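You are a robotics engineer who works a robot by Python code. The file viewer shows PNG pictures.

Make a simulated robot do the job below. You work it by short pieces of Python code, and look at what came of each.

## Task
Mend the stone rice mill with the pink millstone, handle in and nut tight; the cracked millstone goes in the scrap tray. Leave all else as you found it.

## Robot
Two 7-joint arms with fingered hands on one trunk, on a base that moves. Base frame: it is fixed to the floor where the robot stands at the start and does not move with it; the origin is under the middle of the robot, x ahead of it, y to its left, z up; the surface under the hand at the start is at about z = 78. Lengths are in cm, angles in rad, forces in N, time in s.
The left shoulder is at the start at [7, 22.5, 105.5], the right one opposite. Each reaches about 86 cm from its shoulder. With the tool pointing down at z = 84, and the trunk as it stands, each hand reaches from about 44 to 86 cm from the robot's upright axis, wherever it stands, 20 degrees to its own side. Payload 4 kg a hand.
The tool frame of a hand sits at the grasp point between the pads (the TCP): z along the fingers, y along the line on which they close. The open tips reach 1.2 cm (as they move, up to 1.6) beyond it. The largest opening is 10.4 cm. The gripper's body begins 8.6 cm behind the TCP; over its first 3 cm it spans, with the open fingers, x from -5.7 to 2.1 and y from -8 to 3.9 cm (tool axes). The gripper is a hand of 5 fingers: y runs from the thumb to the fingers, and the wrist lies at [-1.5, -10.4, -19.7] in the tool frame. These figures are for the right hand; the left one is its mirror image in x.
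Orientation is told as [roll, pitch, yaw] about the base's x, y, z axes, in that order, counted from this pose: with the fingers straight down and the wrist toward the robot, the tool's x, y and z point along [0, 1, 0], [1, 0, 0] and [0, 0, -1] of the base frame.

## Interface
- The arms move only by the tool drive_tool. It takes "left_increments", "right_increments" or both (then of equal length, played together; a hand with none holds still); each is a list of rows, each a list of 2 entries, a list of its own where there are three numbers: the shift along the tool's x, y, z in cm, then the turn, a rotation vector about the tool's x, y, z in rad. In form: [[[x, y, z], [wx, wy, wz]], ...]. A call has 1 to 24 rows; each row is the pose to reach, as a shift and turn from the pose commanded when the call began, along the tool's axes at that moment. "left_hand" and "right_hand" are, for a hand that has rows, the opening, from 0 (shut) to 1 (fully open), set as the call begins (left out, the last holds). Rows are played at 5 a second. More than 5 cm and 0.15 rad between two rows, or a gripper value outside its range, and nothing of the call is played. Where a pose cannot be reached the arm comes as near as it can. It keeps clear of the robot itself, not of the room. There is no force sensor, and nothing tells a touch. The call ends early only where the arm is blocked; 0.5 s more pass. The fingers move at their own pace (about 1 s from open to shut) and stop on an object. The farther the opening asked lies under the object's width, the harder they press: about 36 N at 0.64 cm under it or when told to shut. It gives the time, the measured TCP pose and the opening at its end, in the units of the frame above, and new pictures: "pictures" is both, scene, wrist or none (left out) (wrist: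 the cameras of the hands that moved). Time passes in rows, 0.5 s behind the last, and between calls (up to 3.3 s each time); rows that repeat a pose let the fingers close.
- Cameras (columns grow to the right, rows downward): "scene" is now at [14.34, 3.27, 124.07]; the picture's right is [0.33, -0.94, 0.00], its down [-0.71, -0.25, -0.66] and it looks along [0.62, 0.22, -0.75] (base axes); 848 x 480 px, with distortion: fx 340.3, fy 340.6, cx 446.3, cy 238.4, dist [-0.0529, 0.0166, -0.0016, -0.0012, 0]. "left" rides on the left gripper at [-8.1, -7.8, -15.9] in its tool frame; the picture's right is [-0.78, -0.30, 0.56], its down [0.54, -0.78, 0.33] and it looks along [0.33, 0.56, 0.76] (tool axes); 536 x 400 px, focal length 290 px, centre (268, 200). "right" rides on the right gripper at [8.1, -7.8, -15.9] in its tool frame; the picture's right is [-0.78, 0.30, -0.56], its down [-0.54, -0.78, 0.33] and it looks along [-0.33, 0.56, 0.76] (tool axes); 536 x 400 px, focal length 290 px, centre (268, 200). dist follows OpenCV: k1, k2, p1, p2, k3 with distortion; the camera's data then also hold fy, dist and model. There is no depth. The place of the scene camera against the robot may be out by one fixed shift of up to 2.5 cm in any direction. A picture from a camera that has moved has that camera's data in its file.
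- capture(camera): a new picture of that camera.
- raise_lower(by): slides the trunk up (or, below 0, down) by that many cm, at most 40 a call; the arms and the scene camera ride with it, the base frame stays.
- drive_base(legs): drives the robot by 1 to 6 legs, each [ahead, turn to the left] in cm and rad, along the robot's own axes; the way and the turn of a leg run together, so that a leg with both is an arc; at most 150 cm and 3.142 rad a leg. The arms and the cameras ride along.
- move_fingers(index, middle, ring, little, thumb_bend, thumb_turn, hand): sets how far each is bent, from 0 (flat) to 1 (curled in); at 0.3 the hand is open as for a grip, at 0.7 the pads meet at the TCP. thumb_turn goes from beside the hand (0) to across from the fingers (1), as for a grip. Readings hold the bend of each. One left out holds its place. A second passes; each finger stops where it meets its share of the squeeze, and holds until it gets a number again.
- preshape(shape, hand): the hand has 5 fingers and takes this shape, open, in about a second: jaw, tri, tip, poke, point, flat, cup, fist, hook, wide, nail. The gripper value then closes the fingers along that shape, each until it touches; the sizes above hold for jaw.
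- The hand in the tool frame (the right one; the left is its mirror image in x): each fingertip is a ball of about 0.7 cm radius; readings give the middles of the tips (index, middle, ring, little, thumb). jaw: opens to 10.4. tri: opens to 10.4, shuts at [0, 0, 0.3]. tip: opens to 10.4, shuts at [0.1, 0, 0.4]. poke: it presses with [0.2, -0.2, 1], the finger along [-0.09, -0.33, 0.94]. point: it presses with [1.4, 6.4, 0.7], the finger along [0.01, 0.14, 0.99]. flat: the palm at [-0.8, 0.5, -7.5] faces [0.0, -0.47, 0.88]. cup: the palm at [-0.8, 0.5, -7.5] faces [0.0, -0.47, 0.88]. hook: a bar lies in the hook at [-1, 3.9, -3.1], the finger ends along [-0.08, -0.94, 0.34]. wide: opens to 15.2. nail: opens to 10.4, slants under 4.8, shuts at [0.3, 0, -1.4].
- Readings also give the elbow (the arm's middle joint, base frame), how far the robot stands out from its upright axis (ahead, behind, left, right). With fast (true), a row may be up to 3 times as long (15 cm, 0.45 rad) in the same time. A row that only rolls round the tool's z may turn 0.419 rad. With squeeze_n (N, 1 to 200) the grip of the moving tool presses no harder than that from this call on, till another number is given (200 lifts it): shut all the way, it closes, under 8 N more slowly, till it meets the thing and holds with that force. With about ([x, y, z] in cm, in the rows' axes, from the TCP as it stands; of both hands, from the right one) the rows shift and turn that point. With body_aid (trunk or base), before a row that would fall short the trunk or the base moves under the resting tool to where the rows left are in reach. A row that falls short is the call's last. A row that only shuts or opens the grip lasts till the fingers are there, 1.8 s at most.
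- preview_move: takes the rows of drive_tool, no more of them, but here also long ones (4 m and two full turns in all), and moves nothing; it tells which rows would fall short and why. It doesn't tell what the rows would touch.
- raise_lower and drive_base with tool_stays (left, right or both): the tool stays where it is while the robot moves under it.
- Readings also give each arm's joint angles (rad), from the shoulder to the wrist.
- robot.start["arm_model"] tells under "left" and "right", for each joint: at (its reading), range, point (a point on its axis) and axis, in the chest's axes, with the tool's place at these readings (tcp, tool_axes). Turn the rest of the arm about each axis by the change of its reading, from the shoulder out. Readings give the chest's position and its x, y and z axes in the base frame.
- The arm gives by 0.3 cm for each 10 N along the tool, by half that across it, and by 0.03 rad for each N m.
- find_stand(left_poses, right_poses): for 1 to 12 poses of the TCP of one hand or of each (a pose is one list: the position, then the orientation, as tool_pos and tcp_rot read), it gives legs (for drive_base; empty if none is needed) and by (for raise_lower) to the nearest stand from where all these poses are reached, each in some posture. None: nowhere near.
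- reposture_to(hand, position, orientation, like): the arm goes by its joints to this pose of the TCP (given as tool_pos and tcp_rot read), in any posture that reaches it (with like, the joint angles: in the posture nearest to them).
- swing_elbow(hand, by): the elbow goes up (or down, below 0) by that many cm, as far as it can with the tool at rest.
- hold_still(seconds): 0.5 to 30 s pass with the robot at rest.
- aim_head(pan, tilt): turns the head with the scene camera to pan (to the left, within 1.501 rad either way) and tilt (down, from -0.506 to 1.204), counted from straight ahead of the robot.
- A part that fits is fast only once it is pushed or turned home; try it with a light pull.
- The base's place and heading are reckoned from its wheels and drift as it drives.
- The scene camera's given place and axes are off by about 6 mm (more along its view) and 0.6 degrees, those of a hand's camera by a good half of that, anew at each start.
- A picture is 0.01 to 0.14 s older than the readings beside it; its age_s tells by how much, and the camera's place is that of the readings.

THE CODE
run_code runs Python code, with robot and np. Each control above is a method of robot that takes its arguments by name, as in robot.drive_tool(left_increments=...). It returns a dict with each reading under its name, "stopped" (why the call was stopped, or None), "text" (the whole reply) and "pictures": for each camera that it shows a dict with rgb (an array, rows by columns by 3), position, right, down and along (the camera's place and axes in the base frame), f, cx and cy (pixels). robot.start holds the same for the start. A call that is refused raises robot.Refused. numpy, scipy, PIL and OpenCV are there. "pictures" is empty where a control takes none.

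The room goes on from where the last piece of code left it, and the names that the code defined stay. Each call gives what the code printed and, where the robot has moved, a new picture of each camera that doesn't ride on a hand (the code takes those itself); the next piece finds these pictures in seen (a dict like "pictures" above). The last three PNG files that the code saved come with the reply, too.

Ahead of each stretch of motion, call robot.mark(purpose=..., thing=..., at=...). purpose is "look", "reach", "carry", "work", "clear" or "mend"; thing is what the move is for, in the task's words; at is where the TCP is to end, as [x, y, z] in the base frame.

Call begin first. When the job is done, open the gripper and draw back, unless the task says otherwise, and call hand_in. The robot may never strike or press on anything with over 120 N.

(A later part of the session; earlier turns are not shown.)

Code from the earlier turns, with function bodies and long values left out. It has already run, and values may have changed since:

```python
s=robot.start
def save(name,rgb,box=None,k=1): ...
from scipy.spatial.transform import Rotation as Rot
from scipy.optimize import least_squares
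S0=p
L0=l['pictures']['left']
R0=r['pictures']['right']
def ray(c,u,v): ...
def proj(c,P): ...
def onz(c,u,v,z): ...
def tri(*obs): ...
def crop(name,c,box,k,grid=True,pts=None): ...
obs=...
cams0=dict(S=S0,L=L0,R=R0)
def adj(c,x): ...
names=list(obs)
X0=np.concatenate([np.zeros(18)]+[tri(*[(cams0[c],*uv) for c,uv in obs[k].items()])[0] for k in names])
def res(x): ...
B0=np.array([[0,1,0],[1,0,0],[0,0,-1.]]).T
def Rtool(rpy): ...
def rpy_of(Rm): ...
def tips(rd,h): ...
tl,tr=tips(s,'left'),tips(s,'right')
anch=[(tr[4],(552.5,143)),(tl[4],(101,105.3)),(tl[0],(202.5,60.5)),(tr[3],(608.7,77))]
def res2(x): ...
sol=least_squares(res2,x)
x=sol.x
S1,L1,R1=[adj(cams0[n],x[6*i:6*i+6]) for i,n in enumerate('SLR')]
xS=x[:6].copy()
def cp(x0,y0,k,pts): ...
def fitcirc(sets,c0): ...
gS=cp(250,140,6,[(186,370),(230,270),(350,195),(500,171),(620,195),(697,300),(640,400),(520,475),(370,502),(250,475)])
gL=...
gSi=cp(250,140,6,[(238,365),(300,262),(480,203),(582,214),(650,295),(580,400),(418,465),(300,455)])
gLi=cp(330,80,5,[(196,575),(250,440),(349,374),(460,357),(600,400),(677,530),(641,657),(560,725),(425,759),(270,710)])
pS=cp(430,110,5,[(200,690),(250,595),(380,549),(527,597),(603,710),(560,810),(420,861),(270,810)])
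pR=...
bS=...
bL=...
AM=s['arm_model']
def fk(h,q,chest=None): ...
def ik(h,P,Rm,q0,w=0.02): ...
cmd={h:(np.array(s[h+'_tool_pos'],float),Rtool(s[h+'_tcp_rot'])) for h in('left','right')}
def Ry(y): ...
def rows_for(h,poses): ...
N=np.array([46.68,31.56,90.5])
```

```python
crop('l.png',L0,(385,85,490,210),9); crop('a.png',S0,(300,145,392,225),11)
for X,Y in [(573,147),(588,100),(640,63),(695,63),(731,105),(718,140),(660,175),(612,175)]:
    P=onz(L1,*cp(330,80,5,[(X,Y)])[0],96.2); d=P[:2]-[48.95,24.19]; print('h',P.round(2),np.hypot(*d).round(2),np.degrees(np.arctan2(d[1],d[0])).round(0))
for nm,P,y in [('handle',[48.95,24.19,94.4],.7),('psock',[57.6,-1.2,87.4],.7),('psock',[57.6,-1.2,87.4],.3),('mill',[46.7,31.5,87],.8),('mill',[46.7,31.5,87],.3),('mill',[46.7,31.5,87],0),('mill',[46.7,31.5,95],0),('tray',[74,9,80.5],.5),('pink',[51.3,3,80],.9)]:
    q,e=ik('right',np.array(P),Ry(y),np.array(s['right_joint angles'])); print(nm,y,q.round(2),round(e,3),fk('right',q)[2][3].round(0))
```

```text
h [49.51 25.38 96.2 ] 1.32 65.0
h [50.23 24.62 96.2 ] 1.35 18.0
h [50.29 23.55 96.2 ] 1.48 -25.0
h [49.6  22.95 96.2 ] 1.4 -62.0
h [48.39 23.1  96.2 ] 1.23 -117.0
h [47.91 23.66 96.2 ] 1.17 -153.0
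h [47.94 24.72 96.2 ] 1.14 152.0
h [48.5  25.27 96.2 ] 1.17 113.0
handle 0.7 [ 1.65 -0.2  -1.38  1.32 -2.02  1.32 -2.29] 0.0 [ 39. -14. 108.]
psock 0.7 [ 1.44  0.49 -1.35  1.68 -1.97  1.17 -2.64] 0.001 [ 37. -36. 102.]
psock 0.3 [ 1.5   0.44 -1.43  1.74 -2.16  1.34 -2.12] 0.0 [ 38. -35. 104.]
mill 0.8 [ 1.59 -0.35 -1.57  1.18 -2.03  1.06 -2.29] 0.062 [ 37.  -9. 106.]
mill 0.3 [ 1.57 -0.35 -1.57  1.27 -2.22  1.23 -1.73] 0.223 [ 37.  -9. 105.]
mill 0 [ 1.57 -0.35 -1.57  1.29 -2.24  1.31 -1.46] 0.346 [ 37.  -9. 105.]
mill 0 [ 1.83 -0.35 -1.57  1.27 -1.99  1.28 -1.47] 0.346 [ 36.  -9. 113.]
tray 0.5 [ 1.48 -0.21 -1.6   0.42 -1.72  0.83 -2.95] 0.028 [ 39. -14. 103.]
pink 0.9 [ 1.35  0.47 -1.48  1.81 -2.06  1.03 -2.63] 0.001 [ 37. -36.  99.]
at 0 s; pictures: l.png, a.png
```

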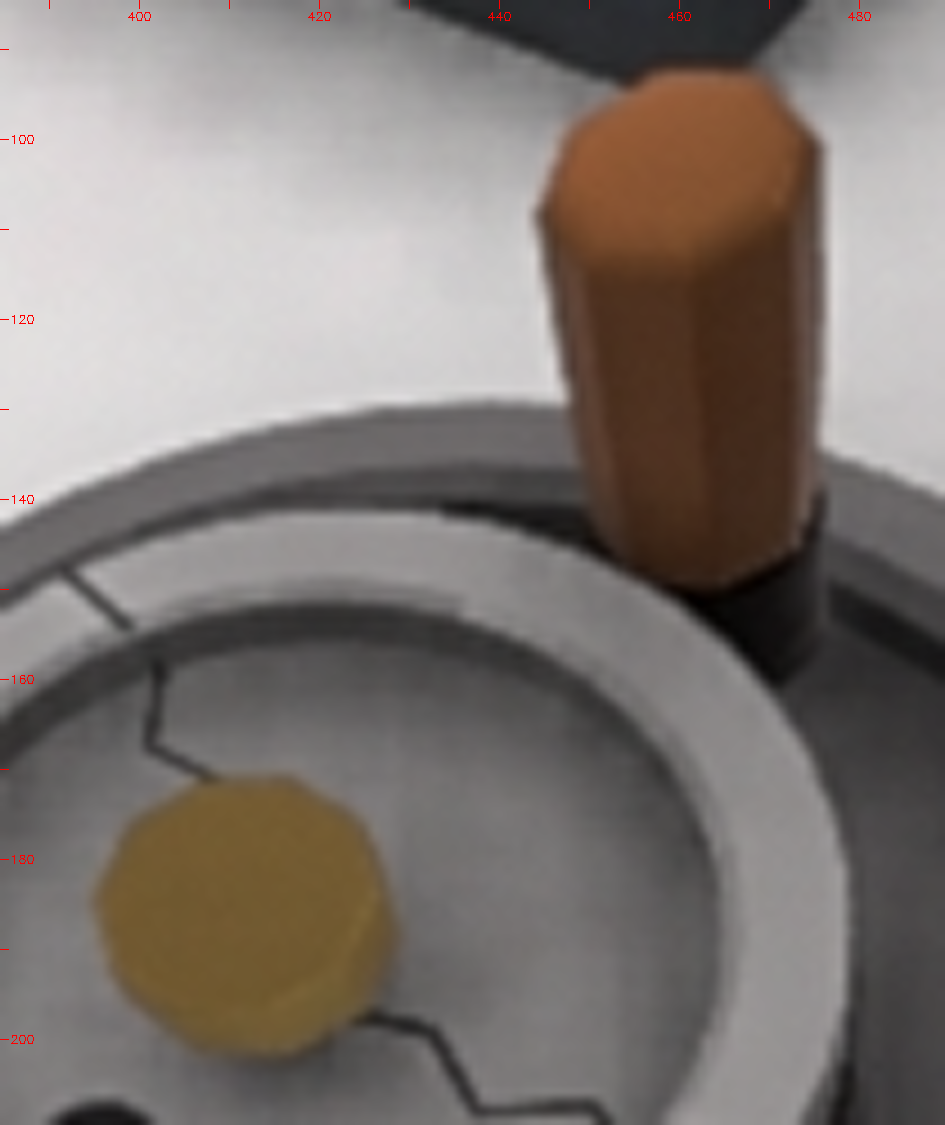

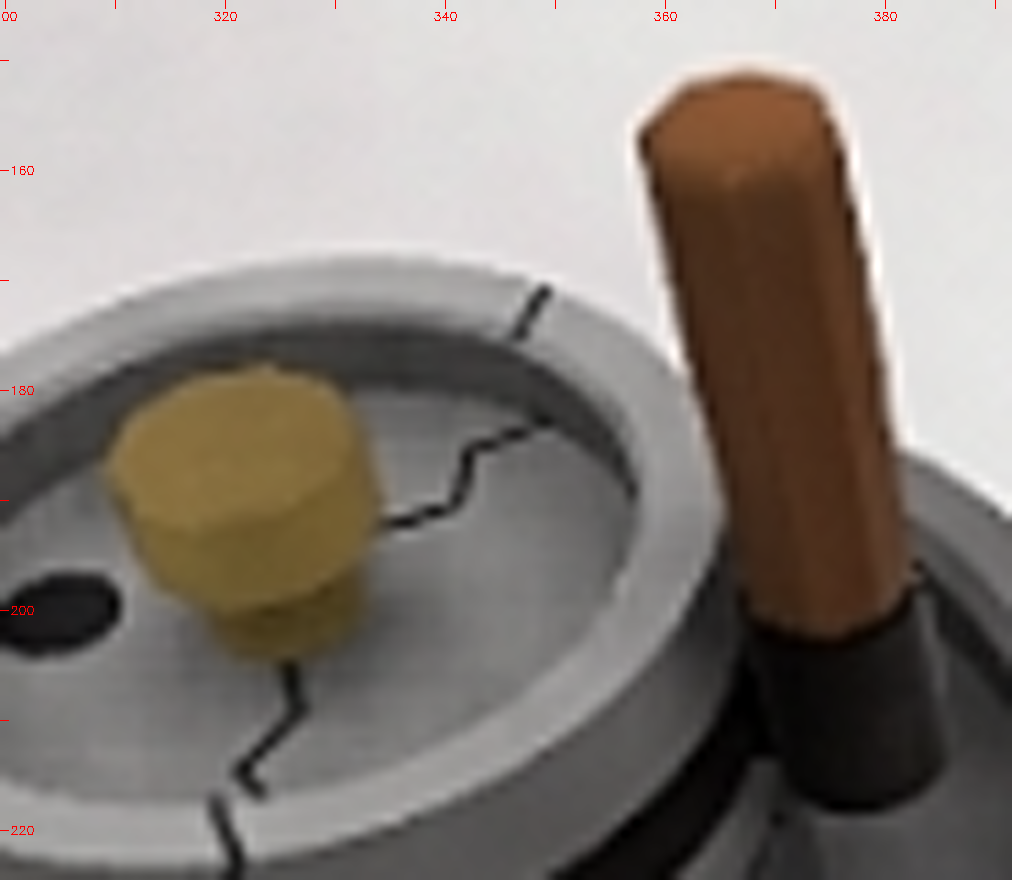

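```python
def Rz(a): return Rot.from_euler('z',a).as_matrix()
for th in(0.2,0.3,0.4):
    print('turn',th)
    for nm,P,y in [('handle',[48.95,24.19,94.4],.4),('psock',[57.6,-1.2,87.4],.4),('psock',[57.6,-1.2,87.4],.8),('mill',[46.7,31.5,87],.8),('mill',[46.7,31.5,87],.3),('mill',[46.7,31.5,87],0),('mill',[46.7,31.5,95],0),('tray',[74,9,80.5],.3),('tray',[74,9,80.5],0),('pink',[51.3,3,80],.9)]:
        q,e=ik('right',Rz(-th)@np.array(P),Ry(y-th),np.array(s['right_joint angles'])); print('  ',nm,y,q.round(2),round(e,3),fk('right',q)[2][3].round(0))
    out=[]
    for sgn in(1,-1):
        q=np.array(s['left_joint angles'])
        for a in np.arange(0,3.4,.15):
            q,e=ik('left',Rz(-th)@N,Ry(sgn*a),q)
            if e>.01: break
        out.append(round(sgn*(a-.15)+th,2))
    print('  left yaw range',out)
print(robot.find_stand(left_poses=[[list(N),[0,0,a]] for a in(-1.2,0,1.9)],right_poses=[[[46.7,31.5,87],[0,0,0.1]],[[74,9,80.5],[0,0,.2]],[[51.3,3,80],[0,0,.9]]])['text'])
```

```text
turn 0.2
   handle 0.4 [ 1.67 -0.02 -1.42  1.5  -2.11  1.56 -1.85] 0.0 [ 40. -20. 109.]
   psock 0.4 [ 1.48  0.75 -1.4   1.93 -2.13  1.33 -2.14] 0.0 [ 32. -44. 103.]
   psock 0.8 [ 1.41  0.8  -1.31  1.86 -1.92  1.16 -2.67] 0.001 [ 31. -45. 102.]
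   mill 0.8 [ 1.53 -0.14 -1.49  1.35 -2.14  1.24 -2.2 ] 0.0 [ 39. -16. 104.]
   mill 0.3 [ 1.58 -0.27 -1.54  1.25 -2.21  1.5  -1.71] 0.0 [ 38. -12. 106.]
   mill 0 [ 1.61 -0.35 -1.57  1.15 -2.18  1.63 -1.46] 0.03 [ 37.  -9. 107.]
   mill 0 [ 1.83 -0.35 -1.56  1.11 -1.96  1.62 -1.51] 0.038 [ 36.  -9. 113.]
   tray 0.3 [ 1.43  0.2  -1.46  0.93 -2.14  1.04 -2.4 ] 0.001 [ 39. -27. 101.]
   tray 0 [ 1.46  0.13 -1.52  0.88 -2.24  1.18 -2.06] 0.001 [ 40. -25. 102.]
   pink 0.9 [ 1.35  0.76 -1.49  2.   -2.11  1.03 -2.5 ] 0.001 [ 32. -44. 100.]
  left yaw range [np.float64(1.25), np.float64(-2.05)]
turn 0.3
   handle 0.4 [ 1.66  0.11 -1.41  1.61 -2.11  1.61 -1.8 ] 0.0 [ 40. -24. 109.]
   psock 0.4 [ 1.47  0.91 -1.4   2.02 -2.13  1.34 -2.1 ] 0.001 [ 29. -47. 104.]
   psock 0.8 [ 1.42  0.97 -1.32  1.95 -1.91  1.14 -2.63] 0.001 [ 27. -49. 103.]
   mill 0.8 [ 1.53 -0.   -1.48  1.46 -2.16  1.29 -2.13] 0.0 [ 40. -20. 104.]
   mill 0.3 [ 1.57 -0.14 -1.53  1.36 -2.22  1.56 -1.65] 0.0 [ 39. -16. 106.]
   mill 0 [ 1.58 -0.24 -1.55  1.23 -2.2   1.71 -1.42] 0.0 [ 39. -13. 106.]
   mill 0 [ 1.73 -0.25 -1.46  1.19 -2.11  1.78 -1.5 ] 0.0 [ 38. -12. 111.]
   tray 0.3 [ 1.42  0.39 -1.46  1.1  -2.17  1.08 -2.32] 0.001 [ 38. -33. 101.]
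   tray 0 [ 1.45  0.32 -1.51  1.06 -2.27  1.23 -1.99] 0.0 [ 39. -31. 102.]
   pink 0.9 [ 1.35  0.9  -1.5   2.09 -2.14  1.02 -2.45] 0.001 [ 28. -47. 101.]
  left yaw range [np.float64(0.75), np.float64(-1.5)]
turn 0.4
   handle 0.4 [ 1.65  0.24 -1.4   1.7  -2.11  1.66 -1.75] 0.0 [ 39. -28. 108.]
   psock 0.4 [ 1.48  1.07 -1.4   2.1  -2.13  1.34 -2.07] 0.001 [ 25. -51. 104.]
   psock 0.8 [ 1.44  1.13 -1.35  2.03 -1.9   1.12 -2.59] 0.001 [ 23. -52. 104.]
   mill 0.8 [ 1.52  0.13 -1.48  1.57 -2.18  1.33 -2.07] 0.0 [ 40. -25. 104.]
   mill 0.3 [ 1.56 -0.01 -1.52  1.47 -2.23  1.61 -1.59] 0.0 [ 40. -20. 105.]
   mill 0 [ 1.57 -0.11 -1.53  1.35 -2.21  1.77 -1.36] 0.0 [ 40. -17. 106.]
   mill 0 [ 1.71 -0.12 -1.45  1.31 -2.11  1.84 -1.44] 0.0 [ 39. -17. 110.]
   tray 0.3 [ 1.41  0.57 -1.46  1.24 -2.19  1.11 -2.25] 0.0 [ 36. -39. 101.]
   tray 0 [ 1.44  0.5  -1.5   1.21 -2.28  1.27 -1.93] 0.0 [ 37. -37. 102.]
   pink 0.9 [ 1.35  1.06 -1.52  2.17 -2.16  1.01 -2.4 ] 0.001 [ 25. -50. 102.]
  left yaw range [np.float64(2.65), np.float64(-2.75)]
Traceback (most recent call last):
  File "code8", line 15, in <module>
    print(robot.find_stand(left_poses=[[list(N),[0,0,a]] for a in(-1.2,0,1.9)],right_poses=[[[46.7,31.5,87],[0,0,0.1]],[[74,9,80.5],[0,0,.2]],[[51.3,3,80],[0,0,.9]]])['text'])
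          ~~~~~~~~~~~~~~~~^^^^^^^^^^^^^^^^^^^^^^^^^^^^^^^^^^^^^^^^^^^^^^^^^^^^^^^^^^^^^^^^^^^^^^^^^^^^^^^^^^^^^^^^^^^^^^^^^^^^^^^^^^^^^^^^^^^^^^^^^^^^^^^^^^^^^^^^^^^^
Refused: a pose must be a list of 6 entries
at 0 s; pictures: none, as the robot has not moved
```

```python
def ik2(h,P,Rm,q):
    for _ in range(3): q,e=ik(h,P,Rm,q)
    return q,e
for th in(0.25,0.33,0.4):
    out=[]
    for sgn in(1,-1):
        q=np.array(s['left_joint angles'])
        for a in np.arange(0,3.4,.15):
            q,e=ik2('left',Rz(-th)@N,Ry(sgn*a),q)
            if e>.01: break
        out.append(round(sgn*(a-.15)+th,2))
    print(th,'left yaw range',out)
print(robot.find_stand(left_poses=[list(map(float,N))+[0,0,a] for a in(-1.2,0,1.9)],right_poses=[[46.7,31.5,87,0,0,0.1],[74,9,80.5,0,0,.2],[51.3,3,80,0,0,.9]]))
save('a.png',S0['rgb'],k=1.8)
```

```text
0.25 left yaw range [np.float64(1.0), np.float64(-1.85)]
0.33 left yaw range [np.float64(0.63), np.float64(-1.47)]
0.4 left yaw range [np.float64(2.65), np.float64(-2.75)]
{'stopped': None, 'text': 'legs: [[7.5, 0.0], [0.0, 0.262]]\nby: 0.0', 'legs': [[7.5, 0.0], [0.0, 0.262]], 'by': 0.0, 'pictures': {}}
at 0 s; pictures: scene, a.png
```

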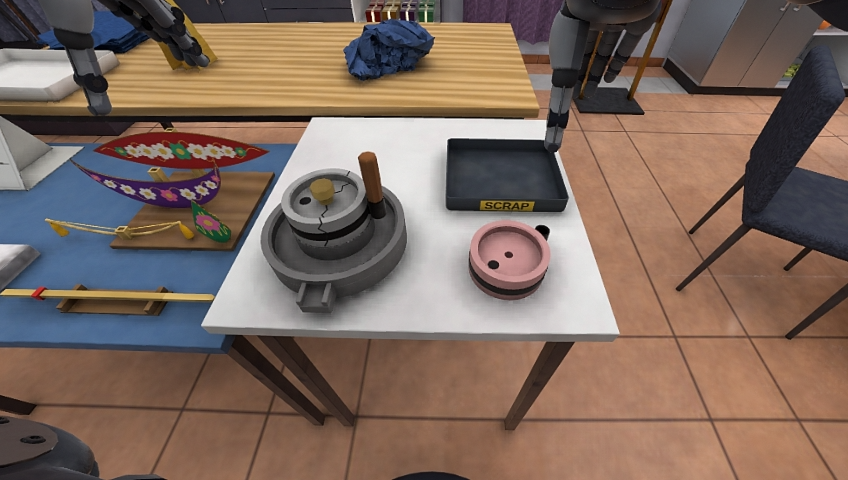

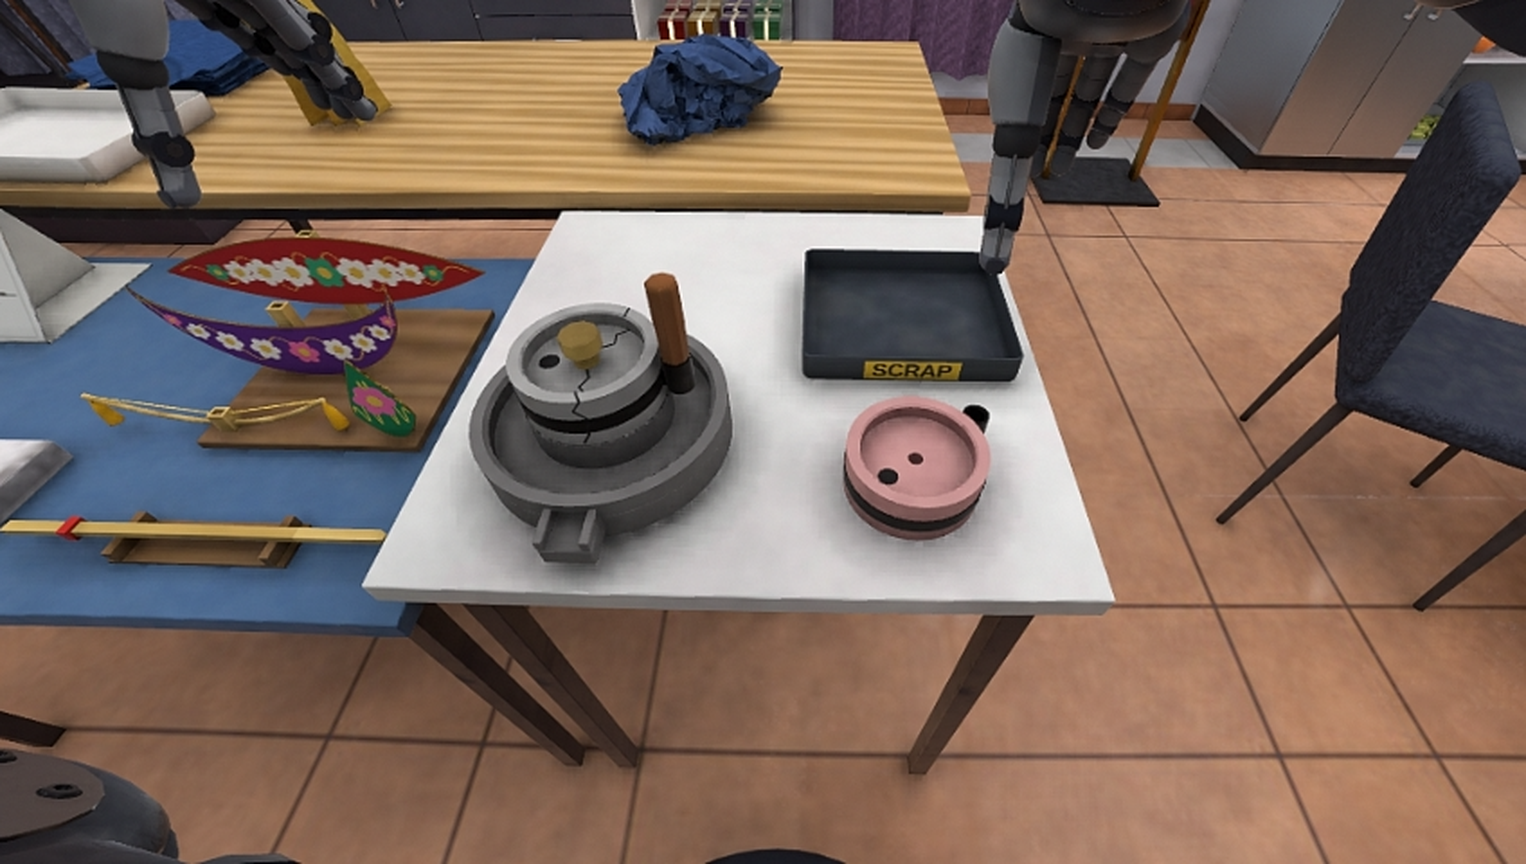

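```python
for th in(0.25,0.33,0.4):
    print('th',th,(Rz(-th)@N).round(1))
    for sgn in(1,-1):
        q=np.array(s['left_joint angles'])
        for i,a in enumerate(np.arange(0,3.1,.15)):
            q,e=ik2('left',Rz(-th)@N,Ry(sgn*a),q)
            if i%3==0: print('  ',round(sgn*a,2),q.round(2),round(e,3),fk('left',q)[2][3].round(0))
```

```text
th 0.25 [53.  19.  90.5]
   0.0 [-0.79  2.39  0.77  2.08  1.28 -0.91  1.39] 0.0 [ 26.  44. 122.]
   0.45 [-0.86  2.52  0.86  2.04  1.31 -1.22  1.84] 0.0 [ 29.  41. 123.]
   0.9 [-1.1   2.52  1.16  1.94  1.33 -1.63  2.14] 0.046 [ 32.  40. 117.]
   1.35 [-1.1   2.52  1.16  1.87  1.49 -1.68  2.47] 0.21 [ 32.  40. 117.]
   1.8 [-1.1   2.52  1.16  1.77  1.7  -1.7   2.8 ] 0.332 [ 32.  40. 117.]
   2.25 [-1.1   2.52  1.12  1.61  1.96 -1.69  2.95] 0.431 [ 32.  40. 117.]
   2.7 [-1.1   2.52  1.01  1.41  2.28 -1.67  2.95] 0.607 [ 32.  40. 117.]
   -0.0 [-0.79  2.39  0.77  2.08  1.28 -0.91  1.39] 0.0 [ 26.  44. 122.]
   -0.45 [-0.82  2.27  0.79  2.01  1.51 -0.69  0.69] 0.0 [ 24.  47. 120.]
   -0.9 [-1.01  2.18  0.99  1.86  1.94 -0.74 -0.16] 0.0 [ 25.  48. 115.]
   -1.35 [-1.1   2.24  1.06  1.67  2.33 -0.94 -0.87] 0.0 [ 27.  47. 114.]
   -1.8 [-1.1   2.4   0.97  1.45  2.6  -1.2  -1.43] 0.0 [ 30.  44. 116.]
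   -2.25 [-1.1   2.52  0.92  1.33  2.67 -1.42 -1.85] 0.062 [ 32.  40. 117.]
   -2.7 [-1.1   2.52  0.98  1.38  2.55 -1.51 -2.16] 0.223 [ 32.  40. 117.]
th 0.33 [54.4 14.7 90.5]
   0.0 [-0.87  2.52  0.85  2.01  1.29 -0.94  1.46] 0.0 [ 29.  41. 122.]
   0.45 [-1.1   2.52  1.16  1.97  1.23 -1.4   1.81] 0.039 [ 32.  40. 117.]
   0.9 [-1.1   2.52  1.17  1.95  1.33 -1.48  2.16] 0.226 [ 32.  40. 117.]
   1.35 [-1.1   2.52  1.18  1.88  1.49 -1.53  2.49] 0.389 [ 32.  40. 117.]
   1.8 [-1.1   2.52  1.18  1.8   1.7  -1.55  2.83] 0.508 [ 32.  40. 117.]
   2.25 [-1.1   2.52  1.14  1.63  1.98 -1.55  2.95] 0.6 [ 32.  40. 117.]
   2.7 [-1.1   2.52  1.02  1.46  2.33 -1.52  2.95] 0.744 [ 32.  40. 117.]
   -0.0 [-0.87  2.52  0.85  2.01  1.29 -0.94  1.46] 0.0 [ 29.  41. 122.]
   -0.45 [-0.9   2.39  0.87  1.96  1.47 -0.71  0.81] 0.0 [ 28.  44. 120.]
   -0.9 [-1.08  2.3   1.06  1.82  1.88 -0.73 -0.04] 0.0 [ 28.  46. 116.]
   -1.35 [-1.1   2.37  1.04  1.63  2.37 -0.88 -0.83] 0.0 [ 30.  44. 116.]
   -1.8 [-1.1   2.52  0.95  1.41  2.67 -1.14 -1.42] 0.005 [ 32.  40. 117.]
   -2.25 [-1.1   2.52  0.97  1.41  2.66 -1.25 -1.79] 0.195 [ 32.  40. 117.]
   -2.7 [-1.1   2.52  1.01  1.45  2.55 -1.34 -2.11] 0.364 [ 32.  40. 117.]
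th 0.4 [55.3 10.9 90.5]
   0.0 [ 1.04  0.41 -0.74  1.94  0.6  -1.91  0.87] 0.0 [34. 34. 91.]
   0.45 [ 1.39  0.48 -1.2   1.87  0.81 -1.96  1.55] 0.0 [ 37.  36. 101.]
   0.9 [ 1.7   0.39 -1.59  1.71  1.15 -1.96  2.11] 0.0 [ 38.  33. 109.]
   1.35 [ 1.85  0.25 -1.81  1.5   1.48 -1.96  2.49] 0.0 [ 38.  29. 114.]
   1.8 [ 1.93  0.13 -1.99  1.26  1.81 -1.96  2.78] 0.0 [ 38.  25. 116.]
   2.25 [ 2.04 -0.03 -2.38  1.03  2.32 -1.87  2.95] 0.0 [ 37.  20. 119.]
   2.7 [ 1.98 -0.05 -2.52  0.8   2.6  -1.96  2.95] 0.251 [ 38.  19. 117.]
   -0.0 [ 1.04  0.41 -0.74  1.94  0.6  -1.91  0.87] 0.0 [34. 34. 91.]
   -0.45 [ 1.01  0.49 -0.66  1.91  0.86 -1.7   0.46] 0.0 [33. 37. 91.]
   -0.9 [ 1.01  0.51 -0.61  1.78  1.14 -1.61 -0.02] 0.0 [33. 38. 91.]
   -1.35 [ 1.06  0.47 -0.6   1.59  1.38 -1.68 -0.51] 0.0 [34. 36. 92.]
   -1.8 [ 1.15  0.39 -0.63  1.36  1.54 -1.85 -0.96] 0.0 [36. 34. 94.]
   -2.25 [ 1.32  0.35 -0.87  1.12  1.75 -1.96 -1.39] 0.0 [38. 32. 99.]
   -2.7 [ 1.61  0.3  -1.48  0.92  2.14 -1.96 -1.93] 0.0 [ 39.  30. 107.]
at 0 s; pictures: none, as the robot has not moved
```

```python
robot.mark(purpose='reach',thing='handle of the stone rice mill',at=[48.3,16.1,106.2])
last=robot.drive_base(legs=[[0,0.3]])
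print(last['text'])
S2=last['pictures']['scene']; print({k:v for k,v in S2.items() if k!='rgb'})
L2=robot.capture(camera='left')['pictures']['left']; R2=robot.capture(camera='right')['pictures']['right']
save('l.png',L2['rgb'],k=2);save('r.png',R2['rgb'],k=2)
```

```text
clock: 1.7
left_tool_pos: [25.32, 51.94, 108.65]
left_tcp_rot: [-0.001, -0.001, 0.3]
left_grip_width: 10.36
left_shape: jaw
left_bend: [0.3, 0.3, 0.3, 0.3, 0.3, 0.97]
left_fingertips: [[-0.57, 5.83, 0.3], [1.11, 5.89, 0.38], [2.84, 6.01, -0.02], [4.31, 5.7, -1.88], [0.05, -5.92, 0.24]]
left_joint angles: [0.326, 1.655, 0.421, 1.99, 1.686, -1.63, 0.452]
left_elbow: [-9.25, 55.2, 109.39]
right_tool_pos: [48.19, 16.12, 106.23]
right_tcp_rot: [-0.001, 0.0, 0.301]
right_grip_width: 10.37
right_shape: jaw
right_bend: [0.3, 0.3, 0.3, 0.3, 0.3, 0.97]
right_fingertips: [[0.56, 5.83, 0.33], [-1.14, 5.91, 0.36], [-2.8, 5.95, 0.02], [-4.31, 5.73, -1.84], [0.04, -5.95, 0.24]]
right_joint angles: [1.84, 0.269, -1.237, 1.717, -1.908, 1.836, -1.799]
right_elbow: [44.87, -16.85, 114.8]
trunk travel left (down, up): [-55.0, 39.0]
robot x, y, heading: [0.21, 0.21, 0.3]
stands out: [58.4, 27.0, 62.1, 35.9]
chest position: [-0.03, -0.01, 105.44]
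chest axes: [[0.9546, 0.2978, 0.0001], [-0.2978, 0.9546, -0.0007], [-0.0003, 0.0006, 1.0]]
head pan, tilt: [0.335, 0.848]
{'position': array([ 12.67,   7.44, 124.07]), 'right': array([ 5.955e-01, -8.034e-01,  7.000e-04]), 'down': array([-0.6028, -0.4473, -0.6607]), 'along': array([ 0.5311,  0.3931, -0.7506]), 'f': 340.3, 'cx': 446.3, 'cy': 238.4, 'fy': 340.6, 'dist': array([-0.0529,  0.0166, -0.0016, -0.0012,  0.    ]), 'model': 'radial', 'age_s': 0.019}
at 2 s; pictures: scene, l.png, r.png
```

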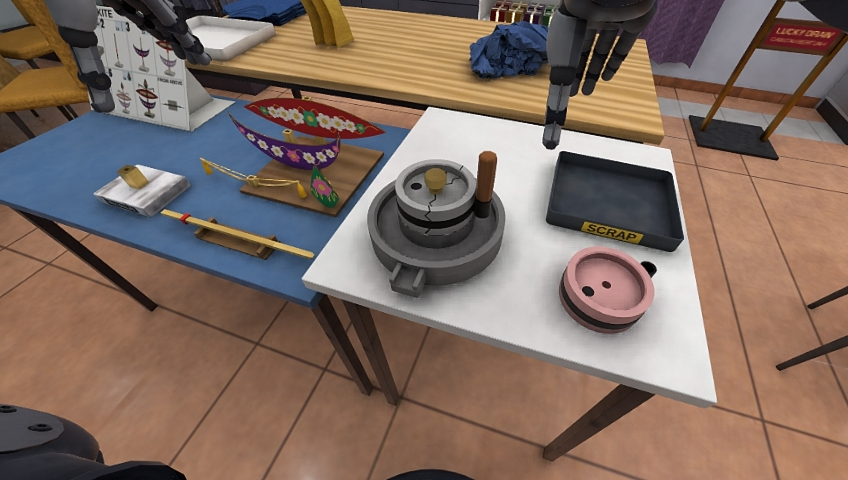

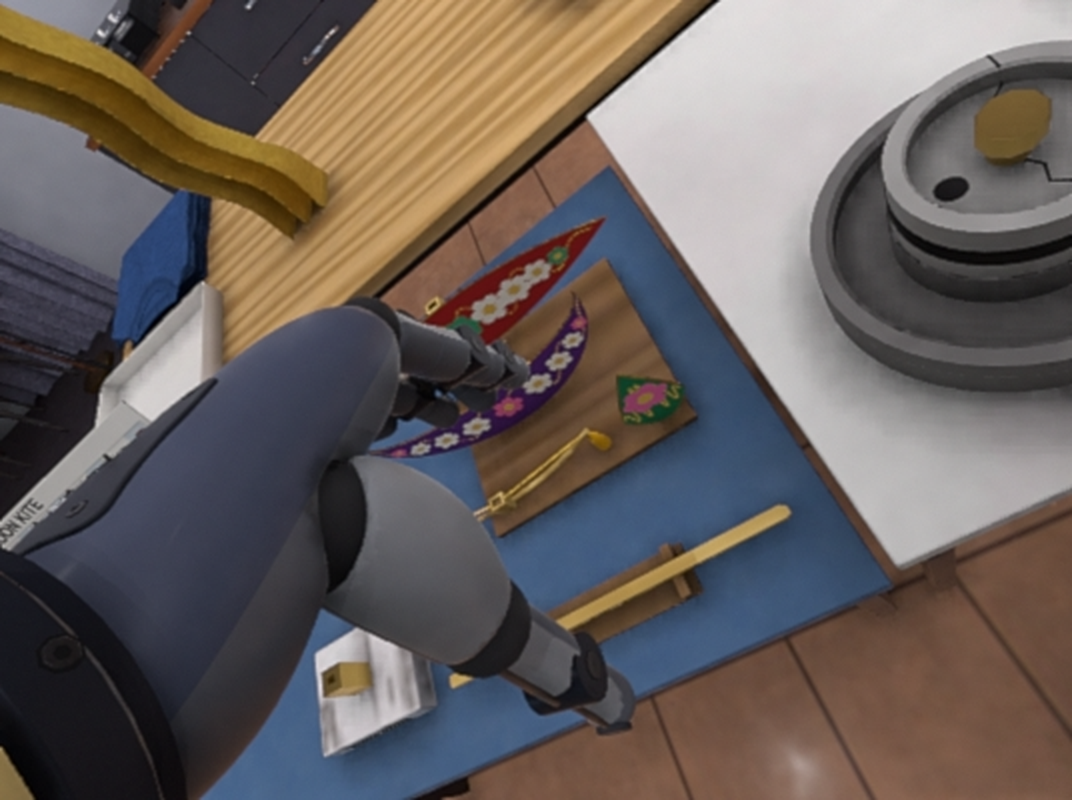

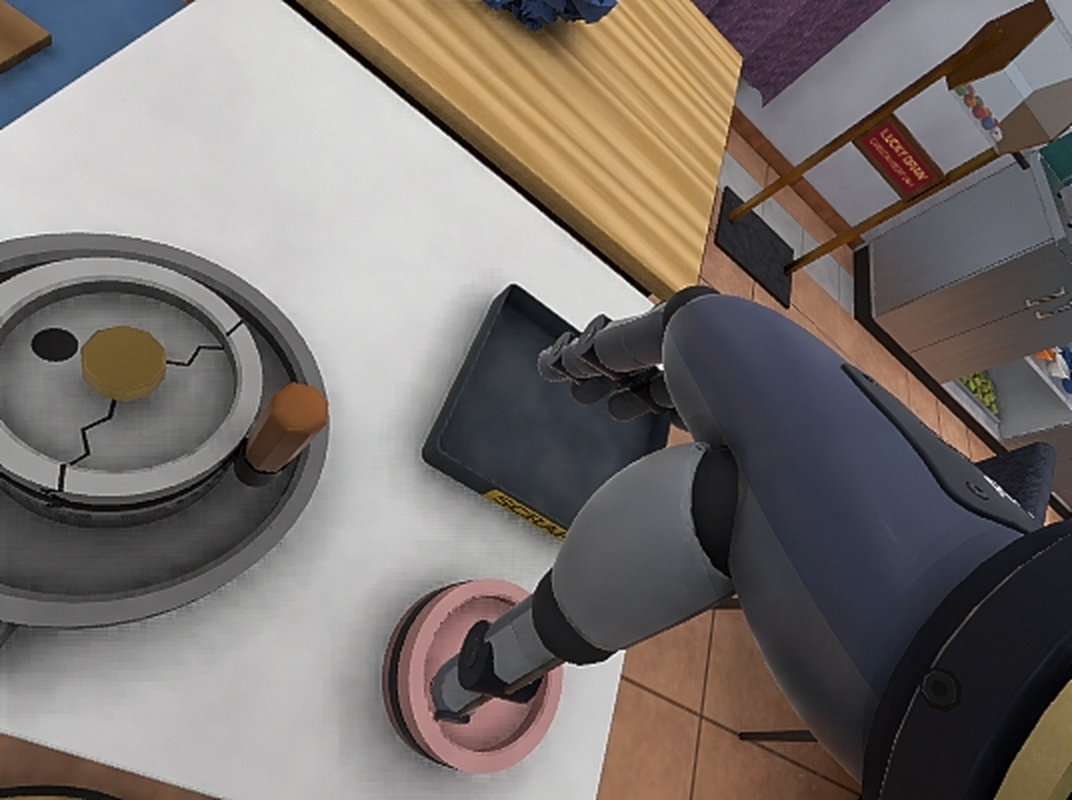

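```python
PT=dict(zip(names,x[18:].reshape(-1,3)))
xL,xR=x[6:12].copy(),x[12:18].copy()
def camR(c): return np.array([c['right'],c['down'],c['along']]).T
def mount(c0,xx):  # correction in camera's own axes
    C=camR(c0); return np.concatenate([C.T@xx[:3],C.T@xx[3:]])
MT=dict(scene=mount(S0,xS),left=mount(L0,xL),right=mount(R0,xR))
def fix(c,n):
    C=camR(c); m=MT[n]; return adj(c,np.concatenate([C@m[:3],C@m[3:]]))
allP=np.array(list(PT.values()))
crop('a.png',S2,(380,140,520,250),8,pts=proj(fix(S2,'scene'),allP))
crop('l.png',L2,(430,15,536,135),9,pts=proj(fix(L2,'left'),allP))
crop('r.png',R2,(0,120,175,265),7,pts=proj(fix(R2,'right'),allP))
```

```text
at 2 s; pictures: a.png, l.png, r.png
```

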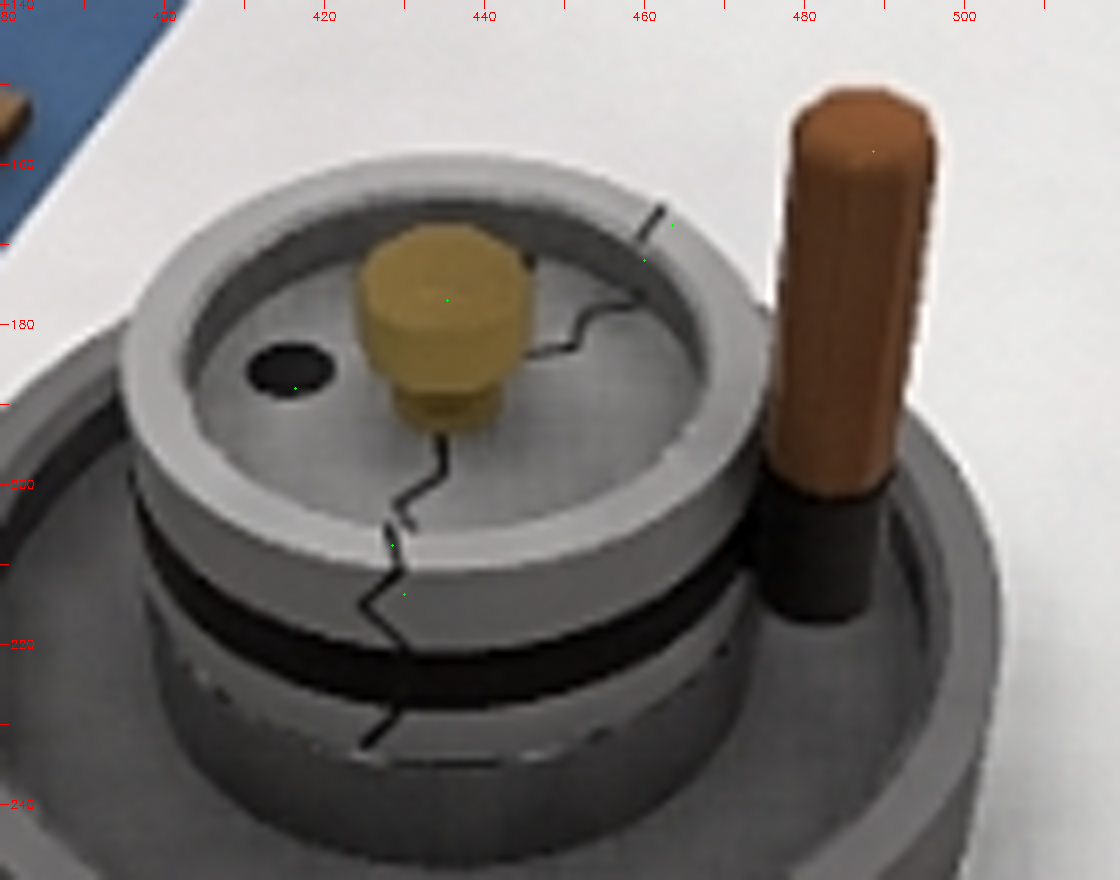

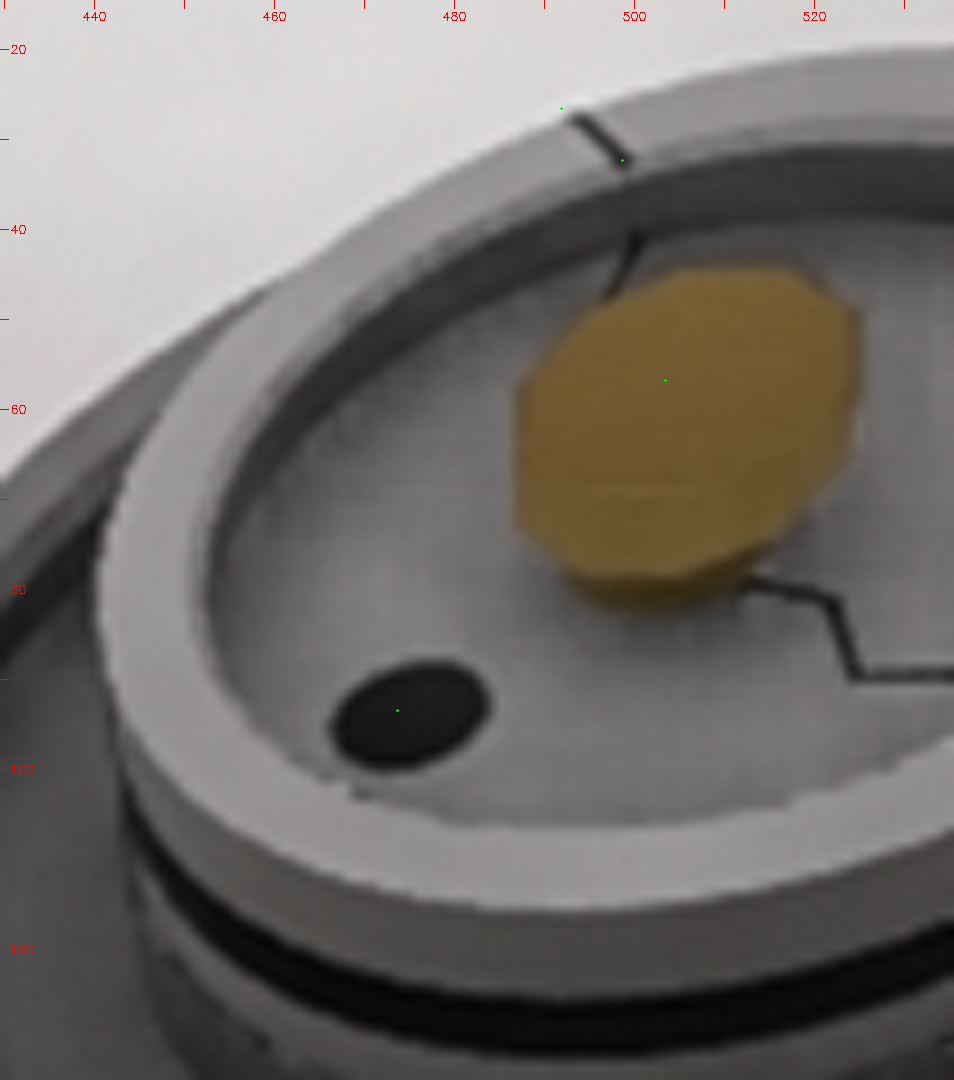

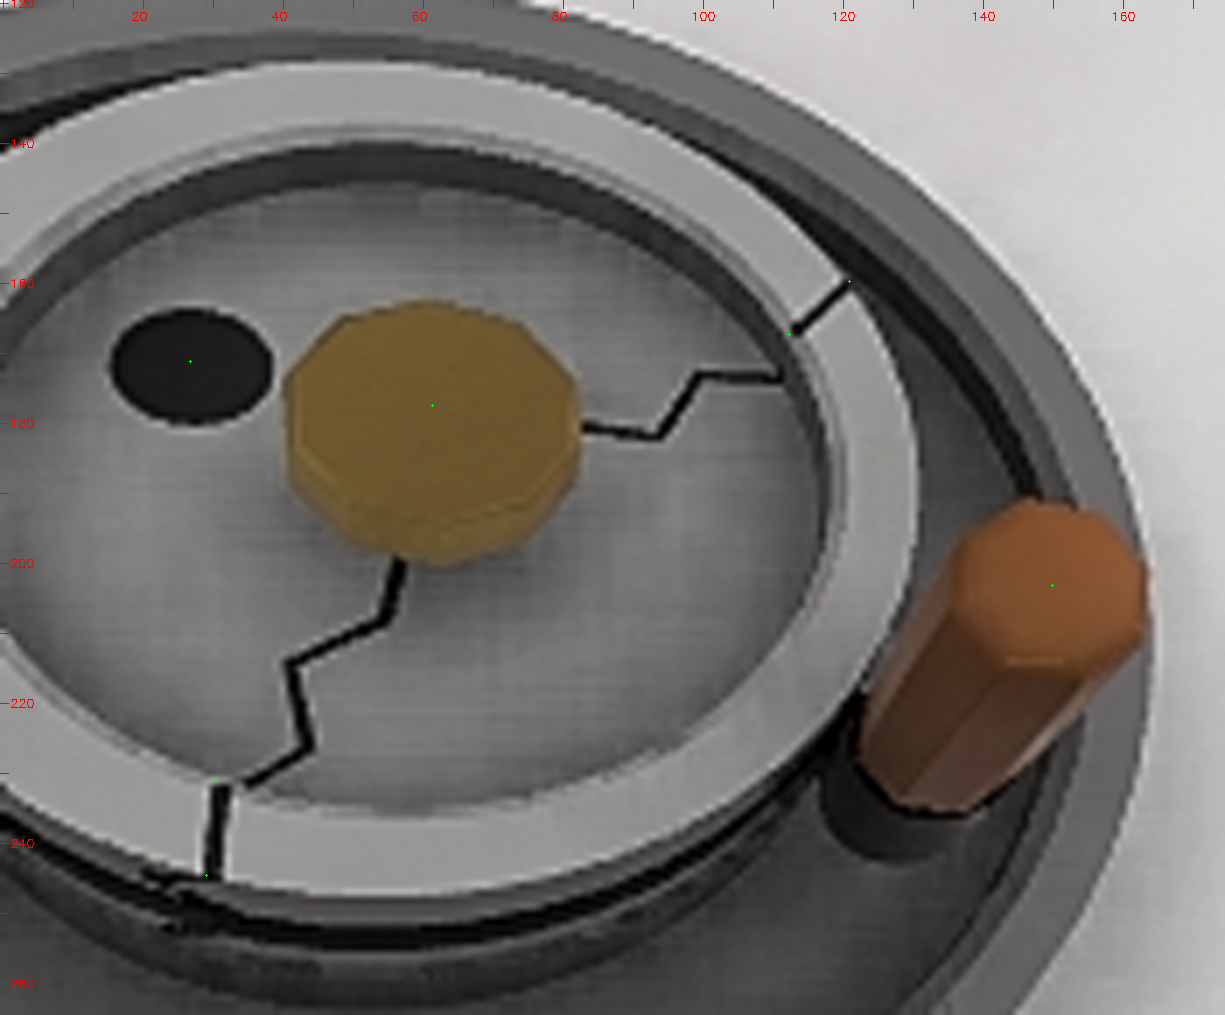

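```python
crop('a.png',S2,(540,205,700,345),7)
crop('r.png',R2,(180,230,300,395),6)
```

```text
at 2 s; pictures: a.png, r.png
```

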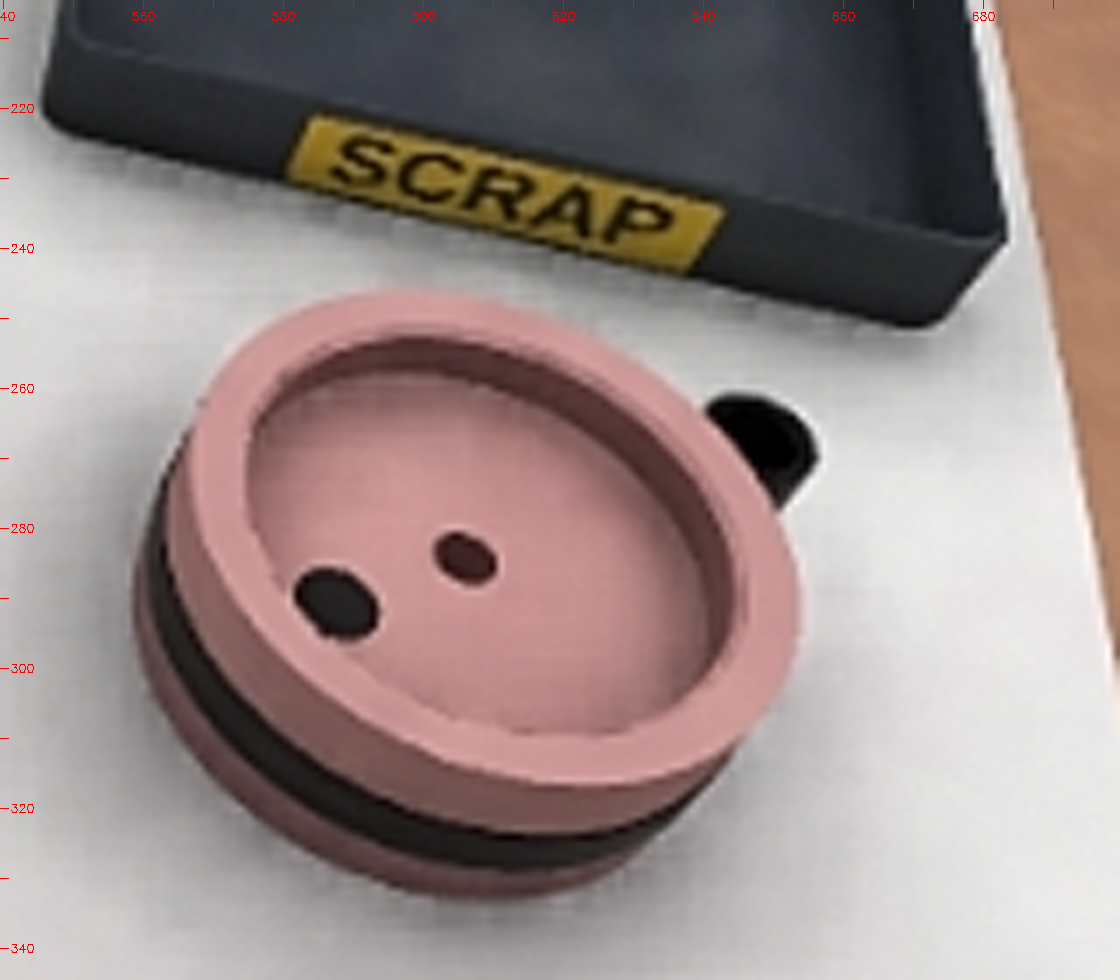

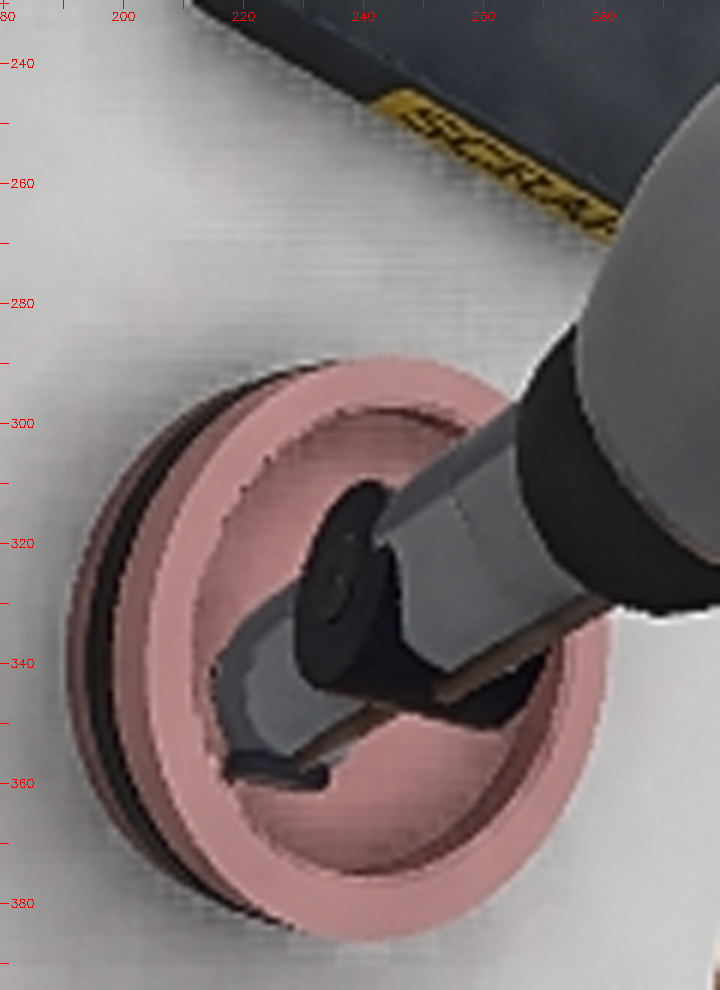

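```python
PICS={'S':(S0,'S0'),'L':(L0,'left'),'R':(R0,'right'),'S2':(S2,'S2'),'L2':(L2,'left'),'R2':(R2,'right')}
def add(pic,x0,y0,k,**kw):
    for n,XY in kw.items(): obs.setdefault(n,{})[pic]=cp(x0,y0,k,[XY])[0]
add('S2',380,140,8,greyF=(290,369),crFO=(663,205),crFI=(638,240),crNI=(388,524),crNO=(402,569),nut=(445,280),handle=(864,128))
add('S2',540,205,7,labTL=(314,113),labBL=(283,180),labTR=(726,207),labBR=(689,273),pinkC=(465,558),pinkF=(337,604),pinkS=(761,440))
add('L2',430,15,9,greyF=(411,716),crFO=(573,115),crFI=(630,166))
add('R2',0,120,7,greyF=(192,367),crFO=(850,282),crFI=(791,335),crNI=(221,785),crNO=(212,881),nut=(431,412),handle=(1050,585))
add('R2',180,230,6,labTL=(399,87),labBL=(368,103))
ANCH=[('S',P,uv) for P,uv in anch]
t2l,t2r=tips(last,'left'),tips(last,'right')
ANCH+=[('S2',P,uv) for P,(_,uv) in zip([t2r[4],t2l[4],t2l[0],t2r[3]],anch)]
def cam_with(c,m,e=None):
    C=camR(c); v=np.concatenate([C@m[:3],C@m[3:]])
    return adj(c,v if e is None else v+e)
def bundle(verbose=True):
    global PT,MT
    nm=[k for k in obs if len(obs[k])>1]; ms=['S0','S2','left','right']; pk=list(PICS)
    MT.setdefault('S0',MT['scene']);MT.setdefault('S2',MT['scene'])
    def un(x): return dict(zip(ms,x[:24].reshape(4,6))),dict(zip(pk,x[24:24+6*len(pk)].reshape(-1,6))),dict(zip(nm,x[24+6*len(pk):].reshape(-1,3)))
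    def f(x):
        M,E,P=un(x); cs={k:cam_with(PICS[k][0],M[PICS[k][1]],E[k]) for k in pk}
        r=[M['S0']/np.array([1.3]*3+[.008]*3),(M['S2']-M['S0'])/np.array([.6]*3+[.002]*3),M['left']/np.array([.2]*3+[.004]*3),M['right']/np.array([.2]*3+[.004]*3)]
        r+=[E[k]/np.array([.08]*3+[.002]*3) for k in pk]
        for n in nm:
            for c,uv in obs[n].items(): r.append((proj(cs[c],P[n])[0]-uv)/.5)
        for c,Q,uv in ANCH: r.append((proj(cs[c],Q)[0]-uv)/1.)
        r.append(np.array([P['labTL'][2]-P['labTR'][2],P['labBL'][2]-P['labBR'][2],P['crFO'][2]-P['crNO'][2],P['crFI'][2]-P['crNI'][2],P['pinkC'][2]-P['pinkF'][2]])/.05)
        return np.concatenate(r)
    x0=np.concatenate([MT[m] for m in ms]+[np.zeros(6*len(pk))]+[PT[n] if n in PT else tri(*[(PICS[c][0],*uv) for c,uv in obs[n].items()])[0] for n in nm])
    so=least_squares(f,x0); M,E,P=un(so.x); MT.update(M); MT['scene']=M['S2']; PT.update(P)
    if verbose:
        print('cost',round(so.cost,1),len(so.fun)); 
        for m in ms: print(m,M[m].round(4))
        for n in nm: print(n,P[n].round(2))
    return {k:cam_with(PICS[k][0],M[PICS[k][1]],E[k]) for k in pk}
CS=bundle()
def poly(c,pts,z,C):
    for u,v in pts:
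        P=onz(c,u,v,z); d=P[:2]-C[:2]; print('  ',P.round(2),np.hypot(*d).round(2),np.degrees(np.arctan2(d[1],d[0])).round(0))
print('nut');poly(CS['R2'],cp(0,120,7,[(430,299),(522,322),(579,384),(577,450),(520,505),(432,527),(345,503),(288,445),(283,380),(340,319)]),PT['nut'][2],PT['nut'])
print('handle');poly(CS['R2'],cp(0,120,7,[(1032,497),(1103,510),(1148,570),(1140,640),(1075,675),(1000,665),(950,605),(958,540)]),PT['handle'][2]-.15,PT['handle'])
```

```text
cost 25.9 203
S0 [ 1.8873e+00 -3.8420e-01  1.0004e+00 -8.0000e-04  9.7000e-03  4.1000e-03]
S2 [ 1.965  -0.3695  0.8095 -0.0027  0.0102  0.0049]
left [-0.0693 -0.0521  0.0224 -0.0018 -0.0022 -0.0044]
right [ 0.0547 -0.1332 -0.254  -0.0019  0.0005  0.0059]
labTL [62.99 10.85 80.49]
labBL [63.04 10.77 78.07]
labTR [66.18  1.09 80.49]
labBR [66.16  0.98 78.07]
trayFL [79.51 22.75 81.36]
pinkC [51.44  3.11 81.15]
pinkF [48.68  4.97 81.15]
pinkS [57.78 -1.21 81.93]
tabNR [ 45.18 -15.64  77.22]
greyF [45.77 34.75 88.3 ]
crFO [53.02 30.72 89.72]
crFI [51.7  30.48 89.76]
crNI [42.17 29.4  89.76]
crNO [41.36 28.49 89.73]
nut [46.77 31.64 91.32]
handle [49.04 24.3  96.53]
nut
   [47.78 32.95 91.32] 1.65 52.0
   [48.43 32.1  91.32] 1.72 15.0
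   [48.38 30.99 91.32] 1.74 -22.0
   [47.72 30.24 91.32] 1.7 -56.0
   [46.69 30.   91.32] 1.64 -93.0
   [45.72 30.35 91.32] 1.66 -129.0
   [45.2  31.17 91.32] 1.63 -163.0
   [45.23 32.16 91.32] 1.62 161.0
   [45.75 32.91 91.32] 1.63 129.0
   [46.78 33.27 91.32] 1.62 90.0
handle
   [49.76 25.37 96.38] 1.28 56.0
   [50.35 24.69 96.38] 1.36 17.0
   [50.22 23.72 96.38] 1.31 -26.0
   [49.46 23.09 96.38] 1.29 -71.0
   [48.51 23.27 96.38] 1.16 -117.0
   [47.92 23.95 96.38] 1.18 -162.0
   [48.   24.9  96.38] 1.2 150.0
   [48.66 25.48 96.38] 1.23 108.0
at 2 s; pictures: none, as the robot has not moved
```

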